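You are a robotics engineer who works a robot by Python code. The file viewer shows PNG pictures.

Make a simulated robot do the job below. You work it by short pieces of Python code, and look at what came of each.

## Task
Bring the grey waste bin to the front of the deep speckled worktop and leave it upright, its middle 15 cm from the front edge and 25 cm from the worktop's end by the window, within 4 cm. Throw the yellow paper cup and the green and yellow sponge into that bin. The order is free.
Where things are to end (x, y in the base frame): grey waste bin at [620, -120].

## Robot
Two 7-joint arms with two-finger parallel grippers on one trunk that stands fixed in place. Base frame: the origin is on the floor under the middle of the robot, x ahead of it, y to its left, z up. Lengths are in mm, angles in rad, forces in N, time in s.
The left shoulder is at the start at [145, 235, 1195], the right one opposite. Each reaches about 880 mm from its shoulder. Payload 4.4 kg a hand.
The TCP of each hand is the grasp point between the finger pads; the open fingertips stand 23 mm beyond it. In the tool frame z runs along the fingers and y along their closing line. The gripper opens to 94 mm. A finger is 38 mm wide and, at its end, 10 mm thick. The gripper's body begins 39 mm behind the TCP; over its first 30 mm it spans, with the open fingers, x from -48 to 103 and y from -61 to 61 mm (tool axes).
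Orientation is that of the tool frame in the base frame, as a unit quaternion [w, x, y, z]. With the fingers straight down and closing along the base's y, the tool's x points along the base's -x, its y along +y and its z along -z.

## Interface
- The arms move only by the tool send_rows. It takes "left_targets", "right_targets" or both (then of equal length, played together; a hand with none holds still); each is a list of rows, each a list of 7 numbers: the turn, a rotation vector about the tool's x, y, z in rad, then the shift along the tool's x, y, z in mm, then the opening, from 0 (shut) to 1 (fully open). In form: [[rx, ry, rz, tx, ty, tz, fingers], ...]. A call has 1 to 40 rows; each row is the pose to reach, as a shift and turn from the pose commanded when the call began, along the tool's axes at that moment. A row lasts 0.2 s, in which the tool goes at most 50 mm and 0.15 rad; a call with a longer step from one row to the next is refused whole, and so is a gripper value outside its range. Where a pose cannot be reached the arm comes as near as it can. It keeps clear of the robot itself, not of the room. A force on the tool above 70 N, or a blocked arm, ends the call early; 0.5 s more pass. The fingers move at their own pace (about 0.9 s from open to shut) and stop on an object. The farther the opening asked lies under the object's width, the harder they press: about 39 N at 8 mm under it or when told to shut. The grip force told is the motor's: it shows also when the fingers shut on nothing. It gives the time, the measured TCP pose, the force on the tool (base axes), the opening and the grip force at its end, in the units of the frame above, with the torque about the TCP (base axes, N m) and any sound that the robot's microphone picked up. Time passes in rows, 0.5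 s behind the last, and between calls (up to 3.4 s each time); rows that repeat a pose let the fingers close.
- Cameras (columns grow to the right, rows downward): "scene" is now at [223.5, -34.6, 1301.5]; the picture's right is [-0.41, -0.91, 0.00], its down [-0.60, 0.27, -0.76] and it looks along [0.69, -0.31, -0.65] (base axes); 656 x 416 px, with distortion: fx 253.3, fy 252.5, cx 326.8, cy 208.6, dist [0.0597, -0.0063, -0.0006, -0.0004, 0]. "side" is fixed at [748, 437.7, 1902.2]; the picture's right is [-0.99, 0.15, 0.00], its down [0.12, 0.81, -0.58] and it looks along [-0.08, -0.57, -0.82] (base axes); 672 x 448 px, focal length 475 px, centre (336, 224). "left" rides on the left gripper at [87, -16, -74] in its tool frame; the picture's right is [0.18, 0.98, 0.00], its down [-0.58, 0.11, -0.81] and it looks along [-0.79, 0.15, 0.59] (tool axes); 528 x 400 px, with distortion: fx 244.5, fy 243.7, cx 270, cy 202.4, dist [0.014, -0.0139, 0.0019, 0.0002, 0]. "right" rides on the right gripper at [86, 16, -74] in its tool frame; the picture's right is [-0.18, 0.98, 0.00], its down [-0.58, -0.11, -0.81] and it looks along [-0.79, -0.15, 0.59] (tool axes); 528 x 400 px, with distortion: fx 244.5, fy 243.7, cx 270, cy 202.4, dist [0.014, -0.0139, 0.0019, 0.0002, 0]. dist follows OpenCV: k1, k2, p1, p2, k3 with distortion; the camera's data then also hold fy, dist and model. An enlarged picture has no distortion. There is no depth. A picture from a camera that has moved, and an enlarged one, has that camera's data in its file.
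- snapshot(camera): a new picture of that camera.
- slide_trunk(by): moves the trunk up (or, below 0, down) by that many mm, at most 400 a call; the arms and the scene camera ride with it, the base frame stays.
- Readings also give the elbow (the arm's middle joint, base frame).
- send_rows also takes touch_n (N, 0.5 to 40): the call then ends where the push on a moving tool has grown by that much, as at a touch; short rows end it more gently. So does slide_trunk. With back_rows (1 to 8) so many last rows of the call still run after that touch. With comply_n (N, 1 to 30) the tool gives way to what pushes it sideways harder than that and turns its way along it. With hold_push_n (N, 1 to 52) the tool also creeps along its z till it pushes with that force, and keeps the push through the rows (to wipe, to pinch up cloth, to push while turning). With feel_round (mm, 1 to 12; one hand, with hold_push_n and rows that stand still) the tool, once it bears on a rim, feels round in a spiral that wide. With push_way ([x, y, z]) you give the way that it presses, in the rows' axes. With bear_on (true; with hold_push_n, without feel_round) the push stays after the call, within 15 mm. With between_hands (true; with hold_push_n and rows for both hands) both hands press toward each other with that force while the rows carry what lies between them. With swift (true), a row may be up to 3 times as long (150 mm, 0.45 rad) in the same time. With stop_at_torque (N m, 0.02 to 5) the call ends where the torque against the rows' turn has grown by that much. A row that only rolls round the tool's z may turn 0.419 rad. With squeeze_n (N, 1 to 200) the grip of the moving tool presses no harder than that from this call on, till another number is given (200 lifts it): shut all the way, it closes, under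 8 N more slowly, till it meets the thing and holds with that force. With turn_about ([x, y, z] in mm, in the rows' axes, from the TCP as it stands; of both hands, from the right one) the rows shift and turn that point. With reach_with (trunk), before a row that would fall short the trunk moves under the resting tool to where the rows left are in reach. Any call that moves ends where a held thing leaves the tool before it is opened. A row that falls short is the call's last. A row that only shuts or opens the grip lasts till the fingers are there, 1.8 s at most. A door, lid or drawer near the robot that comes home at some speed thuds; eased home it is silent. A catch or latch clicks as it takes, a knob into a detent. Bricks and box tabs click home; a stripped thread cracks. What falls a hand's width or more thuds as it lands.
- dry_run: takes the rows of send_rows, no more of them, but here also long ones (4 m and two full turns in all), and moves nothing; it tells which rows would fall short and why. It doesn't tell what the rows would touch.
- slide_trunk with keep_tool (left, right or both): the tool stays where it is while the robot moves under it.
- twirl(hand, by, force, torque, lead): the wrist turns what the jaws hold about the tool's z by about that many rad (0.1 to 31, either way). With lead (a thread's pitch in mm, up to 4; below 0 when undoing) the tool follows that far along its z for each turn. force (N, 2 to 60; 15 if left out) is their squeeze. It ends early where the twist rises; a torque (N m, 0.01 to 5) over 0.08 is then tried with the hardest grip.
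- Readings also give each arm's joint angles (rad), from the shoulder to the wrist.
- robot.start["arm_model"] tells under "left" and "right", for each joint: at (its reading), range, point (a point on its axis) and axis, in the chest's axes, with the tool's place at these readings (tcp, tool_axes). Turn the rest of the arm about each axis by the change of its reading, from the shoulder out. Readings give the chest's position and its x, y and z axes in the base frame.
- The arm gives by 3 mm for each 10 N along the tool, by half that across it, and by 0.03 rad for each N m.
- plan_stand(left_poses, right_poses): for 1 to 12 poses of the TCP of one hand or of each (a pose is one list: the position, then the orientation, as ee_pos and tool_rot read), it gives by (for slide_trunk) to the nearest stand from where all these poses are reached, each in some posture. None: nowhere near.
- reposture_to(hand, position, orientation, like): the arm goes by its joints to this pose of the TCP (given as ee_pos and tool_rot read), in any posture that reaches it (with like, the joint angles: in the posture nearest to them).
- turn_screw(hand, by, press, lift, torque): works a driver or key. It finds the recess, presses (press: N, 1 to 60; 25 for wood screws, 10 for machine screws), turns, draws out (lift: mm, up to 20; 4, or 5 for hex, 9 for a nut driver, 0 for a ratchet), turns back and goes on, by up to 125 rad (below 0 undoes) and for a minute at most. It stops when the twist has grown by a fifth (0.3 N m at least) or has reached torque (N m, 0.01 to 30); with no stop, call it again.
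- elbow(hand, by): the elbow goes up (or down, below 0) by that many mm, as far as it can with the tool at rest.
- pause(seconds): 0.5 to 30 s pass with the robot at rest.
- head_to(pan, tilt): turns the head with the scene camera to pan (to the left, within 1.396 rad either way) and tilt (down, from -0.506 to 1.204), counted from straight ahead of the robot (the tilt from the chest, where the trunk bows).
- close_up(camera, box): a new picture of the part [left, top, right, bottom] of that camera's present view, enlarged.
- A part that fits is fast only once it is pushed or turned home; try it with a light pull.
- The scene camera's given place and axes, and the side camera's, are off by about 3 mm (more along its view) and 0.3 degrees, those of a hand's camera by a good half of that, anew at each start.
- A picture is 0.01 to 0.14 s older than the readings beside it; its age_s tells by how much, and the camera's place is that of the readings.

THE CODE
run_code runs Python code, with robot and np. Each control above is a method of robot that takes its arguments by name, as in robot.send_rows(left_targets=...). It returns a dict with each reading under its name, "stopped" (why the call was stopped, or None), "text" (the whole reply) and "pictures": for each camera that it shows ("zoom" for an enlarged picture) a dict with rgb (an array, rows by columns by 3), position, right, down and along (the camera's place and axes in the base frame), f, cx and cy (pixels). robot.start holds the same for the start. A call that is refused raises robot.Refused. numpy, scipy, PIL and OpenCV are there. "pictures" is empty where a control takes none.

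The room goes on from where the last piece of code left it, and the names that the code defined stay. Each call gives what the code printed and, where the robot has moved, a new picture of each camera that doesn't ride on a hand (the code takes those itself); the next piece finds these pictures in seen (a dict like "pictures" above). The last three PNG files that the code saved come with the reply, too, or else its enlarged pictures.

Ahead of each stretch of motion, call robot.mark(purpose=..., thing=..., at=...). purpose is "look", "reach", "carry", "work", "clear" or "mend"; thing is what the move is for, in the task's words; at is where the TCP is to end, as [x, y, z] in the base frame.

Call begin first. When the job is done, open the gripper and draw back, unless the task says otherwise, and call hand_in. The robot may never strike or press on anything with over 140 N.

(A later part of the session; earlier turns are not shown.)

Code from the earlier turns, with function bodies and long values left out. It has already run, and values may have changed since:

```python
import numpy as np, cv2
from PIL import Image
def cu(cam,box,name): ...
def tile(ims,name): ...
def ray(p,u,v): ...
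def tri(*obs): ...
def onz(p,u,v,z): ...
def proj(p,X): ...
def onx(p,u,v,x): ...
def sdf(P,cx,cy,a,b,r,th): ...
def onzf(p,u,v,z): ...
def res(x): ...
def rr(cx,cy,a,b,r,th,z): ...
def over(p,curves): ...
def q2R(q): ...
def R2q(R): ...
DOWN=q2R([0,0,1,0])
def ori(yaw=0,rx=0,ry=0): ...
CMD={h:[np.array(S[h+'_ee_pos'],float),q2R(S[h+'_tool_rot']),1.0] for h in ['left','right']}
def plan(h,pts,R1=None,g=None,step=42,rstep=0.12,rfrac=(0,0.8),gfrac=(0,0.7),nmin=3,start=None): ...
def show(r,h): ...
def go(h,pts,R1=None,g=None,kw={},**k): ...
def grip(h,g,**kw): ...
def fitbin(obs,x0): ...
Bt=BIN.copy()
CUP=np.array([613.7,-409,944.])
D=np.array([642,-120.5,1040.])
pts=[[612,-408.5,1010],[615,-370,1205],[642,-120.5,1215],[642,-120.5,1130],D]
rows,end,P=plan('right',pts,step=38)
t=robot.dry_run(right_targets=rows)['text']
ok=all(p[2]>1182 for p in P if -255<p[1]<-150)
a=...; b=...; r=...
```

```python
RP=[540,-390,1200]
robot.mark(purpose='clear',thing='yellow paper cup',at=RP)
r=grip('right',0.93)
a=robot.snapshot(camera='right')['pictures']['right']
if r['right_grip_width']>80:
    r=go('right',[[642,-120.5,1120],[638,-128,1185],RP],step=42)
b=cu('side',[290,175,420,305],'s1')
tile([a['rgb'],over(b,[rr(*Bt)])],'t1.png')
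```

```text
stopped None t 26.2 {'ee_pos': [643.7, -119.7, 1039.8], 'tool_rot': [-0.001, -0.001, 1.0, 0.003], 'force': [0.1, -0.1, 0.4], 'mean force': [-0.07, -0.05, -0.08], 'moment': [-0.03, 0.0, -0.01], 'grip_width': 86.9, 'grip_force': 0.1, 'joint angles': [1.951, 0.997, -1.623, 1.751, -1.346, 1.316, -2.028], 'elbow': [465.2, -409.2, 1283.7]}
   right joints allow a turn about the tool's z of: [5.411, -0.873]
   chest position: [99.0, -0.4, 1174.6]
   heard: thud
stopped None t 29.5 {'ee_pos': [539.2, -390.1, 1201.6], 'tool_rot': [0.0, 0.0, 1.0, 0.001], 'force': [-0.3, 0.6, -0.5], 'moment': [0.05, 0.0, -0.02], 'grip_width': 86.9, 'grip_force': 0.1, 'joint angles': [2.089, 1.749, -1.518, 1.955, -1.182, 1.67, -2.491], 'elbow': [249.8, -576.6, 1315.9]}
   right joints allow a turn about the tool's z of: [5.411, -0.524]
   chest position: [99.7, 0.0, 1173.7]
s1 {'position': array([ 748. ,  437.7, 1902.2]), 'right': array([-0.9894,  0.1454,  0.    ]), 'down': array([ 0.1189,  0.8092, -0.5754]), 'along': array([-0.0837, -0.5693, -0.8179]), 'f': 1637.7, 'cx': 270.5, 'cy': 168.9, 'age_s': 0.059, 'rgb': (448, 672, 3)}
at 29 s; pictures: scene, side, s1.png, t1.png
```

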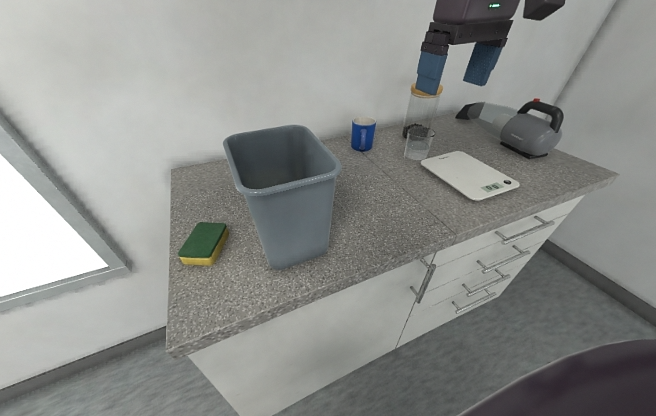

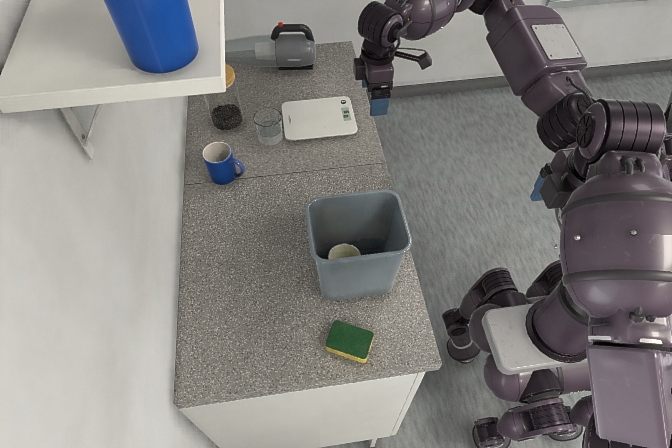

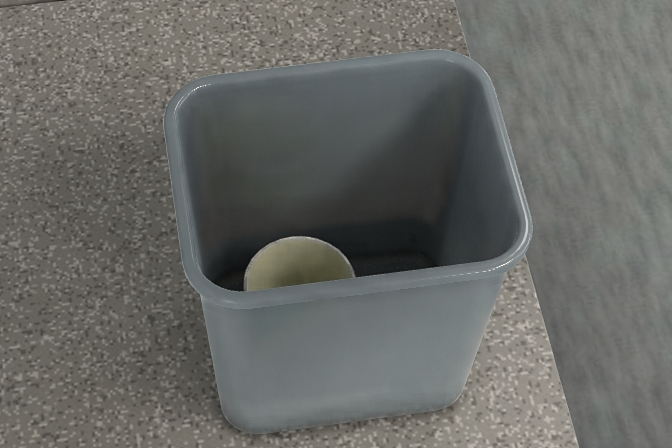

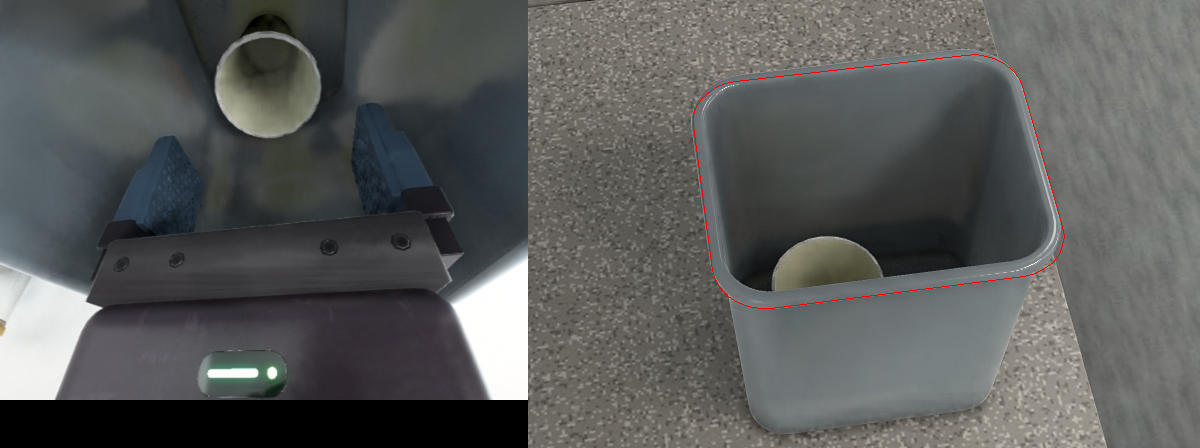

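```python
RS=ori(-28);SP=np.array([660.5,52,902.])
pts=[[640,100,1130],[660.5,52,975],[660.5,52,935],SP]
k=dict(step=42,rfrac=(0,0.7))
rows,end,P=plan('left',pts,RS,1.0,**k);print(P.round().tolist())
t=robot.dry_run(left_targets=rows)['text'];print(t)
if 'every row' in t:
    robot.mark(purpose='reach',thing='green and yellow sponge',at=SP.tolist())
    r=go('left',pts,RS,1.0,**k)
    a=robot.snapshot(camera='left')['pictures']['left']
    b=cu('scene',[140,150,300,290],'c1')
    tile([a['rgb'],b['rgb']],'t1.png')
```

```text
[[380.0, 99.0, 1353.0], [394.0, 99.0, 1341.0], [416.0, 99.0, 1321.0], [448.0, 99.0, 1293.0], [479.0, 98.0, 1265.0], [509.0, 97.0, 1236.0], [539.0, 96.0, 1207.0], [568.0, 94.0, 1176.0], [596.0, 92.0, 1145.0], [622.0, 88.0, 1112.0], [643.0, 82.0, 1076.0], [652.0, 71.0, 1037.0], [657.0, 60.0, 997.0], [660.0, 52.0, 956.0], [660.0, 52.0, 926.0], [660.0, 52.0, 908.0], [660.0, 52.0, 902.0]]
every row is in reach
stopped None t 33.1 {'ee_pos': [661.0, 51.2, 902.7], 'tool_rot': [-0.001, 0.242, 0.97, -0.001], 'force': [-0.6, -0.2, -0.6], 'moment': [0.0, 0.0, -0.02], 'grip_width': 93.8, 'grip_force': 0.1, 'joint angles': [1.567, 0.707, -1.36, 1.538, -1.7, 1.4, -2.463], 'elbow': [500.8, 351.2, 1126.3]}
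   left joints allow a turn about the tool's z of: [0.524, -5.76]
   chest position: [99.5, -0.9, 1175.6]
c1 {'position': array([ 222.8,  -34.6, 1302.3]), 'right': array([-4.097e-01, -9.122e-01,  1.000e-04]), 'down': array([-0.5964,  0.2678, -0.7567]), 'along': array([ 0.6902, -0.3101, -0.6538]), 'f': 758.2, 'cx': 639.3, 'cy': 175.2, 'age_s': 0.026, 'rgb': (418, 656, 3)}
at 33 s; pictures: scene, side, c1.png, t1.png
```

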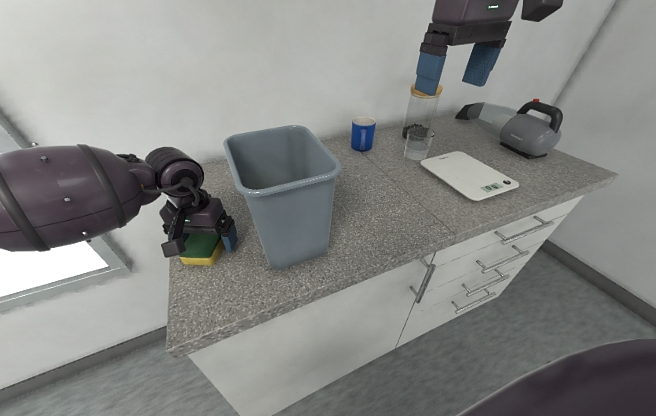

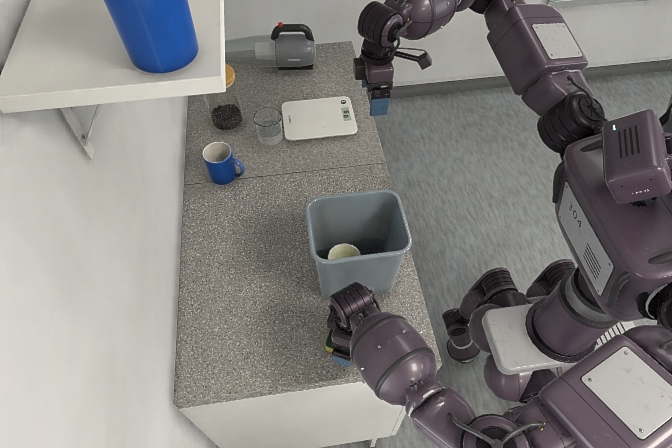

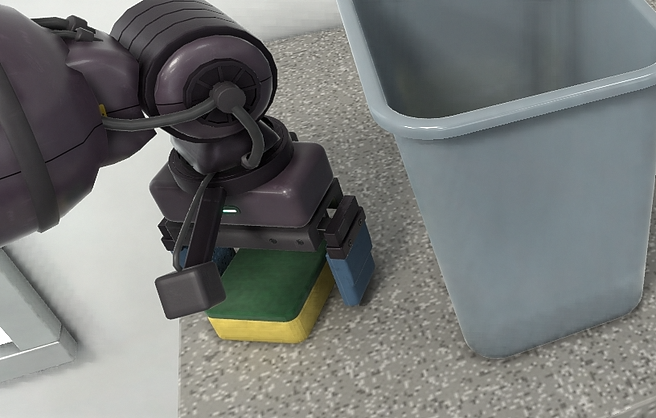

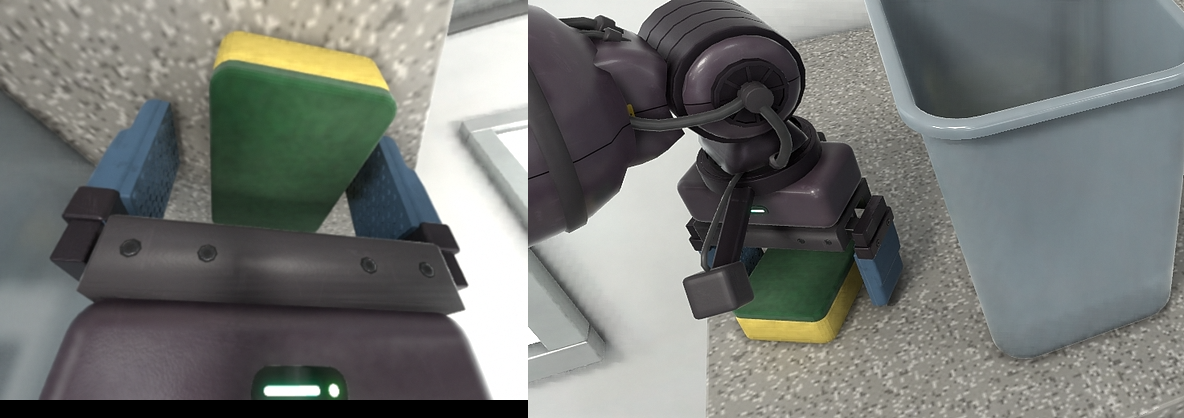

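```python
r=grip('left',0,squeeze_n=15)
D2=np.array([597,-119,1066.]);RD=ori(-6)
pts=[[660.5,54,970],[652,58,1165],[597,-119,1180],[597,-119,1115],D2]
k=dict(step=38,rfrac=(0.35,0.8))
rows,end,P=plan('left',pts,RD,**k);print(P.round().tolist())
t=robot.dry_run(left_targets=rows)['text'];print(t)
ok=all(p[2]>1135 for p in P if -95<p[1]<22);print(ok)
if ok and 'every row' in t and 35<r['left_grip_width']<72:
    robot.mark(purpose='carry',thing='green and yellow sponge',at=D2.tolist())
    r=go('left',pts,RD,**k)
a=robot.snapshot(camera='left')['pictures']['left']
b=cu('scene',[190,100,350,270],'c1')
tile([a['rgb'],over(b,[rr(*Bt)])],'t1.png')
```

```text
stopped None t 36.7 {'ee_pos': [659.9, 51.8, 903.8], 'tool_rot': [-0.002, 0.242, 0.97, 0.0], 'force': [0.4, -0.7, 0.2], 'mean force': [-0.01, -0.14, 0.13], 'moment': [-0.04, 0.01, 0.03], 'grip_width': 42.9, 'grip_force': 9.7, 'joint angles': [1.569, 0.707, -1.36, 1.539, -1.698, 1.4, -2.463], 'elbow': [500.8, 351.2, 1126.3]}
   left joints allow a turn about the tool's z of: [0.524, -5.76]
   chest position: [99.4, -1.0, 1175.5]
[[660.0, 52.0, 907.0], [660.0, 53.0, 923.0], [660.0, 53.0, 950.0], [659.0, 54.0, 988.0], [658.0, 55.0, 1025.0], [656.0, 56.0, 1063.0], [654.0, 54.0, 1100.0], [648.0, 41.0, 1135.0], [639.0, 15.0, 1160.0], [628.0, -19.0, 1171.0], [617.0, -55.0, 1174.0], [606.0, -90.0, 1172.0], [597.0, -119.0, 1152.0], [597.0, -119.0, 1114.0], [597.0, -119.0, 1087.0], [597.0, -119.0, 1071.0], [597.0, -119.0, 1066.0]]
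every row is in reach
True
stopped None t 40.4 {'ee_pos': [598.2, -118.3, 1067.7], 'tool_rot': [-0.002, 0.051, 0.999, 0.0], 'force': [0.0, -0.3, -0.4], 'moment': [-0.03, 0.01, 0.0], 'grip_width': 35.9, 'grip_force': 11.8, 'joint angles': [1.911, 0.443, -1.29, 1.477, -1.477, 1.583, -1.806], 'elbow': [521.4, 219.2, 1222.9]}
   left joints allow a turn about the tool's z of: [1.047, -4.887]
   chest position: [101.2, -0.4, 1172.7]
c1 {'position': array([ 224.2,  -34.7, 1300.6]), 'right': array([-0.4097, -0.9122,  0.    ]), 'down': array([-0.5964,  0.2679, -0.7566]), 'along': array([ 0.6902, -0.31  , -0.6538]), 'f': 626.3, 'cx': 465.4, 'cy': 266.2, 'age_s': 0.039, 'rgb': (418, 656, 3)}
at 40 s; pictures: scene, side, c1.png, t1.png
```

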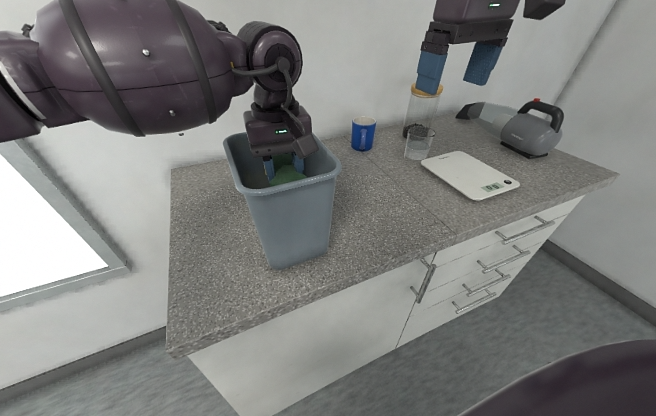

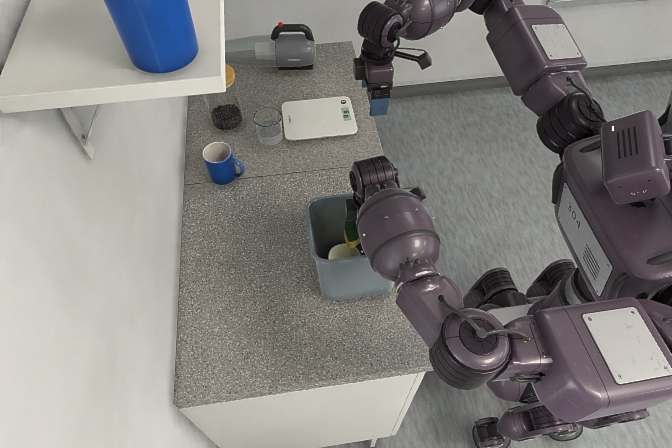

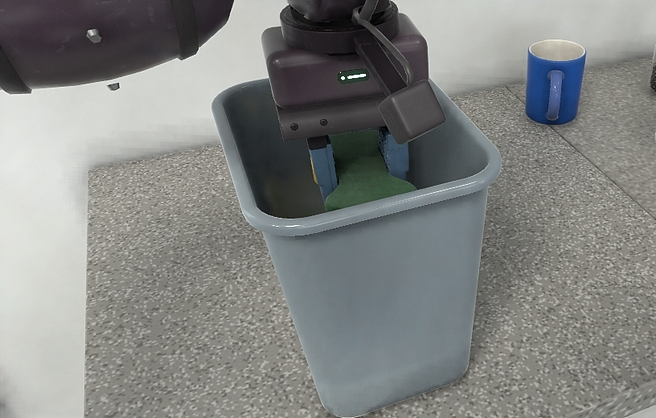

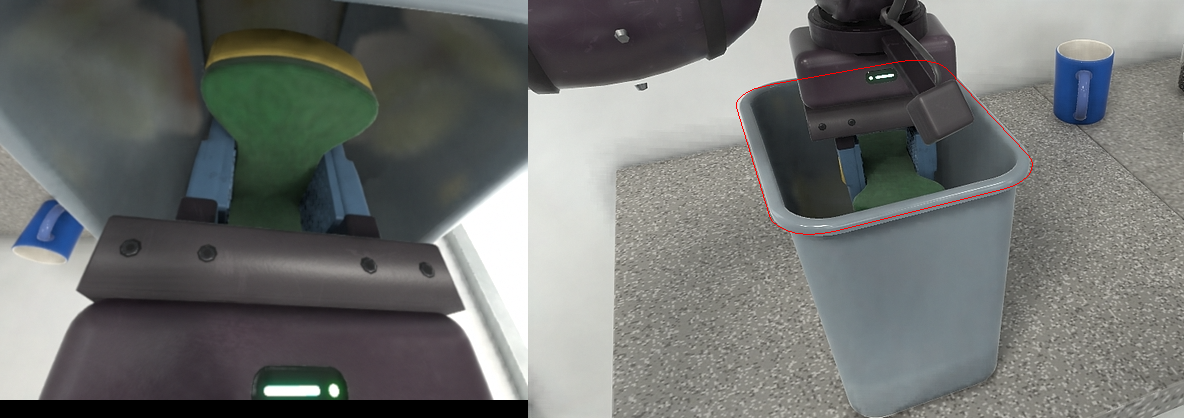

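```python
LP=[480,190,1220]
robot.mark(purpose='clear',thing='green and yellow sponge',at=LP)
r=grip('left',0.93)
a=robot.snapshot(camera='left')['pictures']['left']
pts=[[597,-119,1125],[592,-108,1185],LP]
rows,end,P=plan('left',pts);t=robot.dry_run(left_targets=rows)['text'];print(t)
if r['left_grip_width']>78 and 'every row' in t:
    r=go('left',pts)
b=cu('scene',[190,115,350,285],'c1');c=cu('side',[290,175,420,315],'s1')
tile([a['rgb'],over(b,[rr(*Bt),rr(620,-120,85,65,22,0,875)]),over(c,[rr(*Bt),rr(620,-120,85,65,22,0,875)])],'t1.png')
```

```text
stopped None t 41.8 {'ee_pos': [598.1, -118.3, 1067.9], 'tool_rot': [-0.002, 0.051, 0.999, -0.001], 'force': [-0.4, 0.0, 0.6], 'mean force': [0.04, 0.09, -0.14], 'moment': [0.01, 0.03, 0.0], 'grip_width': 87.6, 'grip_force': 0.2, 'joint angles': [1.911, 0.443, -1.29, 1.477, -1.477, 1.581, -1.806], 'elbow': [521.4, 219.2, 1222.9]}
   left joints allow a turn about the tool's z of: [1.047, -4.887]
   chest position: [101.1, -0.3, 1172.7]
every row is in reach
stopped None t 45.1 {'ee_pos': [480.3, 188.2, 1222.8], 'tool_rot': [-0.002, 0.051, 0.999, -0.001], 'force': [-0.6, 0.0, -0.1], 'moment': [0.01, 0.02, -0.02], 'grip_width': 87.6, 'grip_force': 0.1, 'joint angles': [1.866, 1.342, -0.962, 2.18, -1.082, 1.787, -1.888], 'elbow': [384.3, 513.5, 1295.0]}
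   left joints allow a turn about the tool's z of: [1.222, -5.061]
   chest position: [101.1, -0.2, 1172.6]
c1 {'position': array([ 224.1,  -34.5, 1300.6]), 'right': array([-0.4096, -0.9123,  0.    ]), 'down': array([-0.5964,  0.2678, -0.7567]), 'along': array([ 0.6903, -0.31  , -0.6537]), 'f': 625.2, 'cx': 465.3, 'cy': 229.7, 'age_s': 0.03, 'rgb': (418, 656, 3)}
s1 {'position': array([ 748. ,  437.7, 1902.2]), 'right': array([-0.9894,  0.1454,  0.    ]), 'down': array([ 0.1189,  0.8092, -0.5754]), 'along': array([-0.0837, -0.5693, -0.8179]), 'f': 1520.7, 'cx': 275.2, 'cy': 156.8, 'age_s': 0.086, 'rgb': (448, 672, 3)}
at 45 s; pictures: scene, side, c1.png, s1.png, t1.png
```

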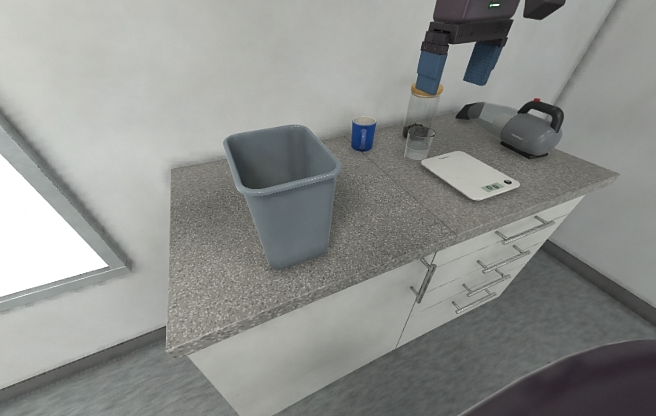

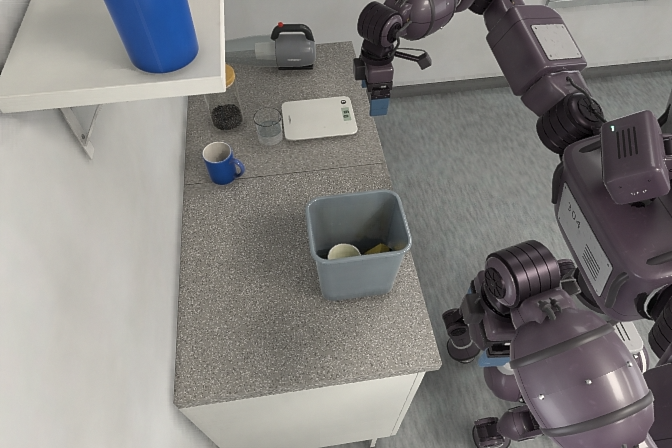

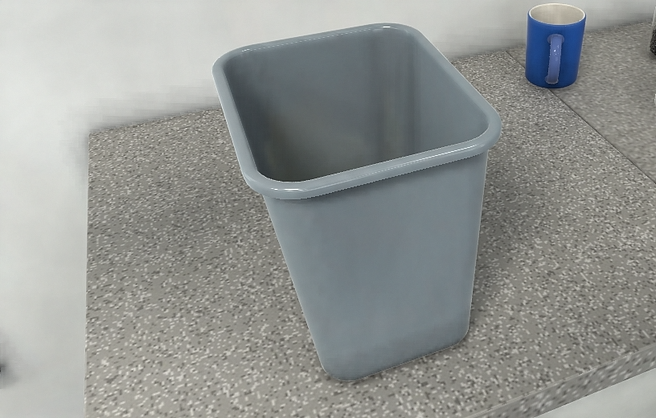

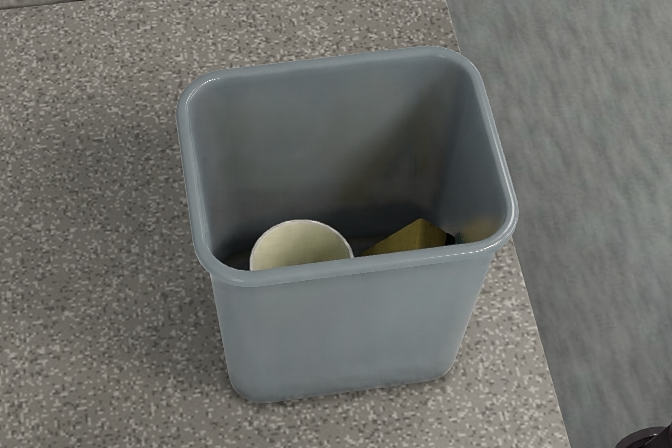

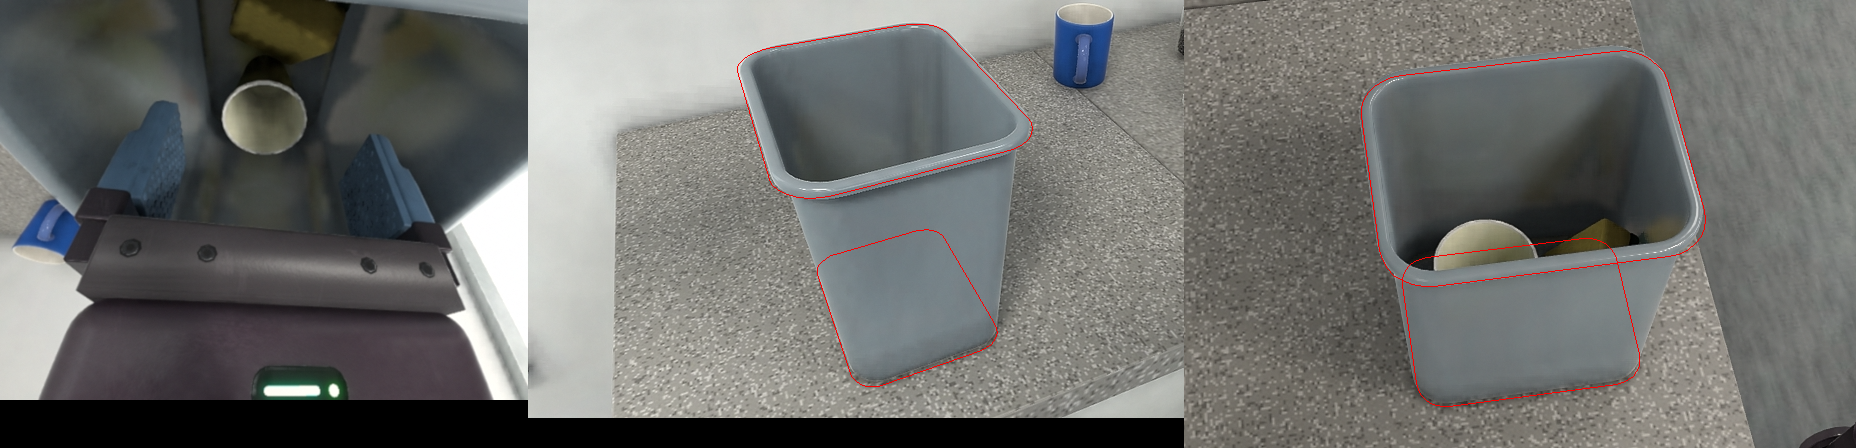

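Request:
hand_in()

```text
Handed in.
```

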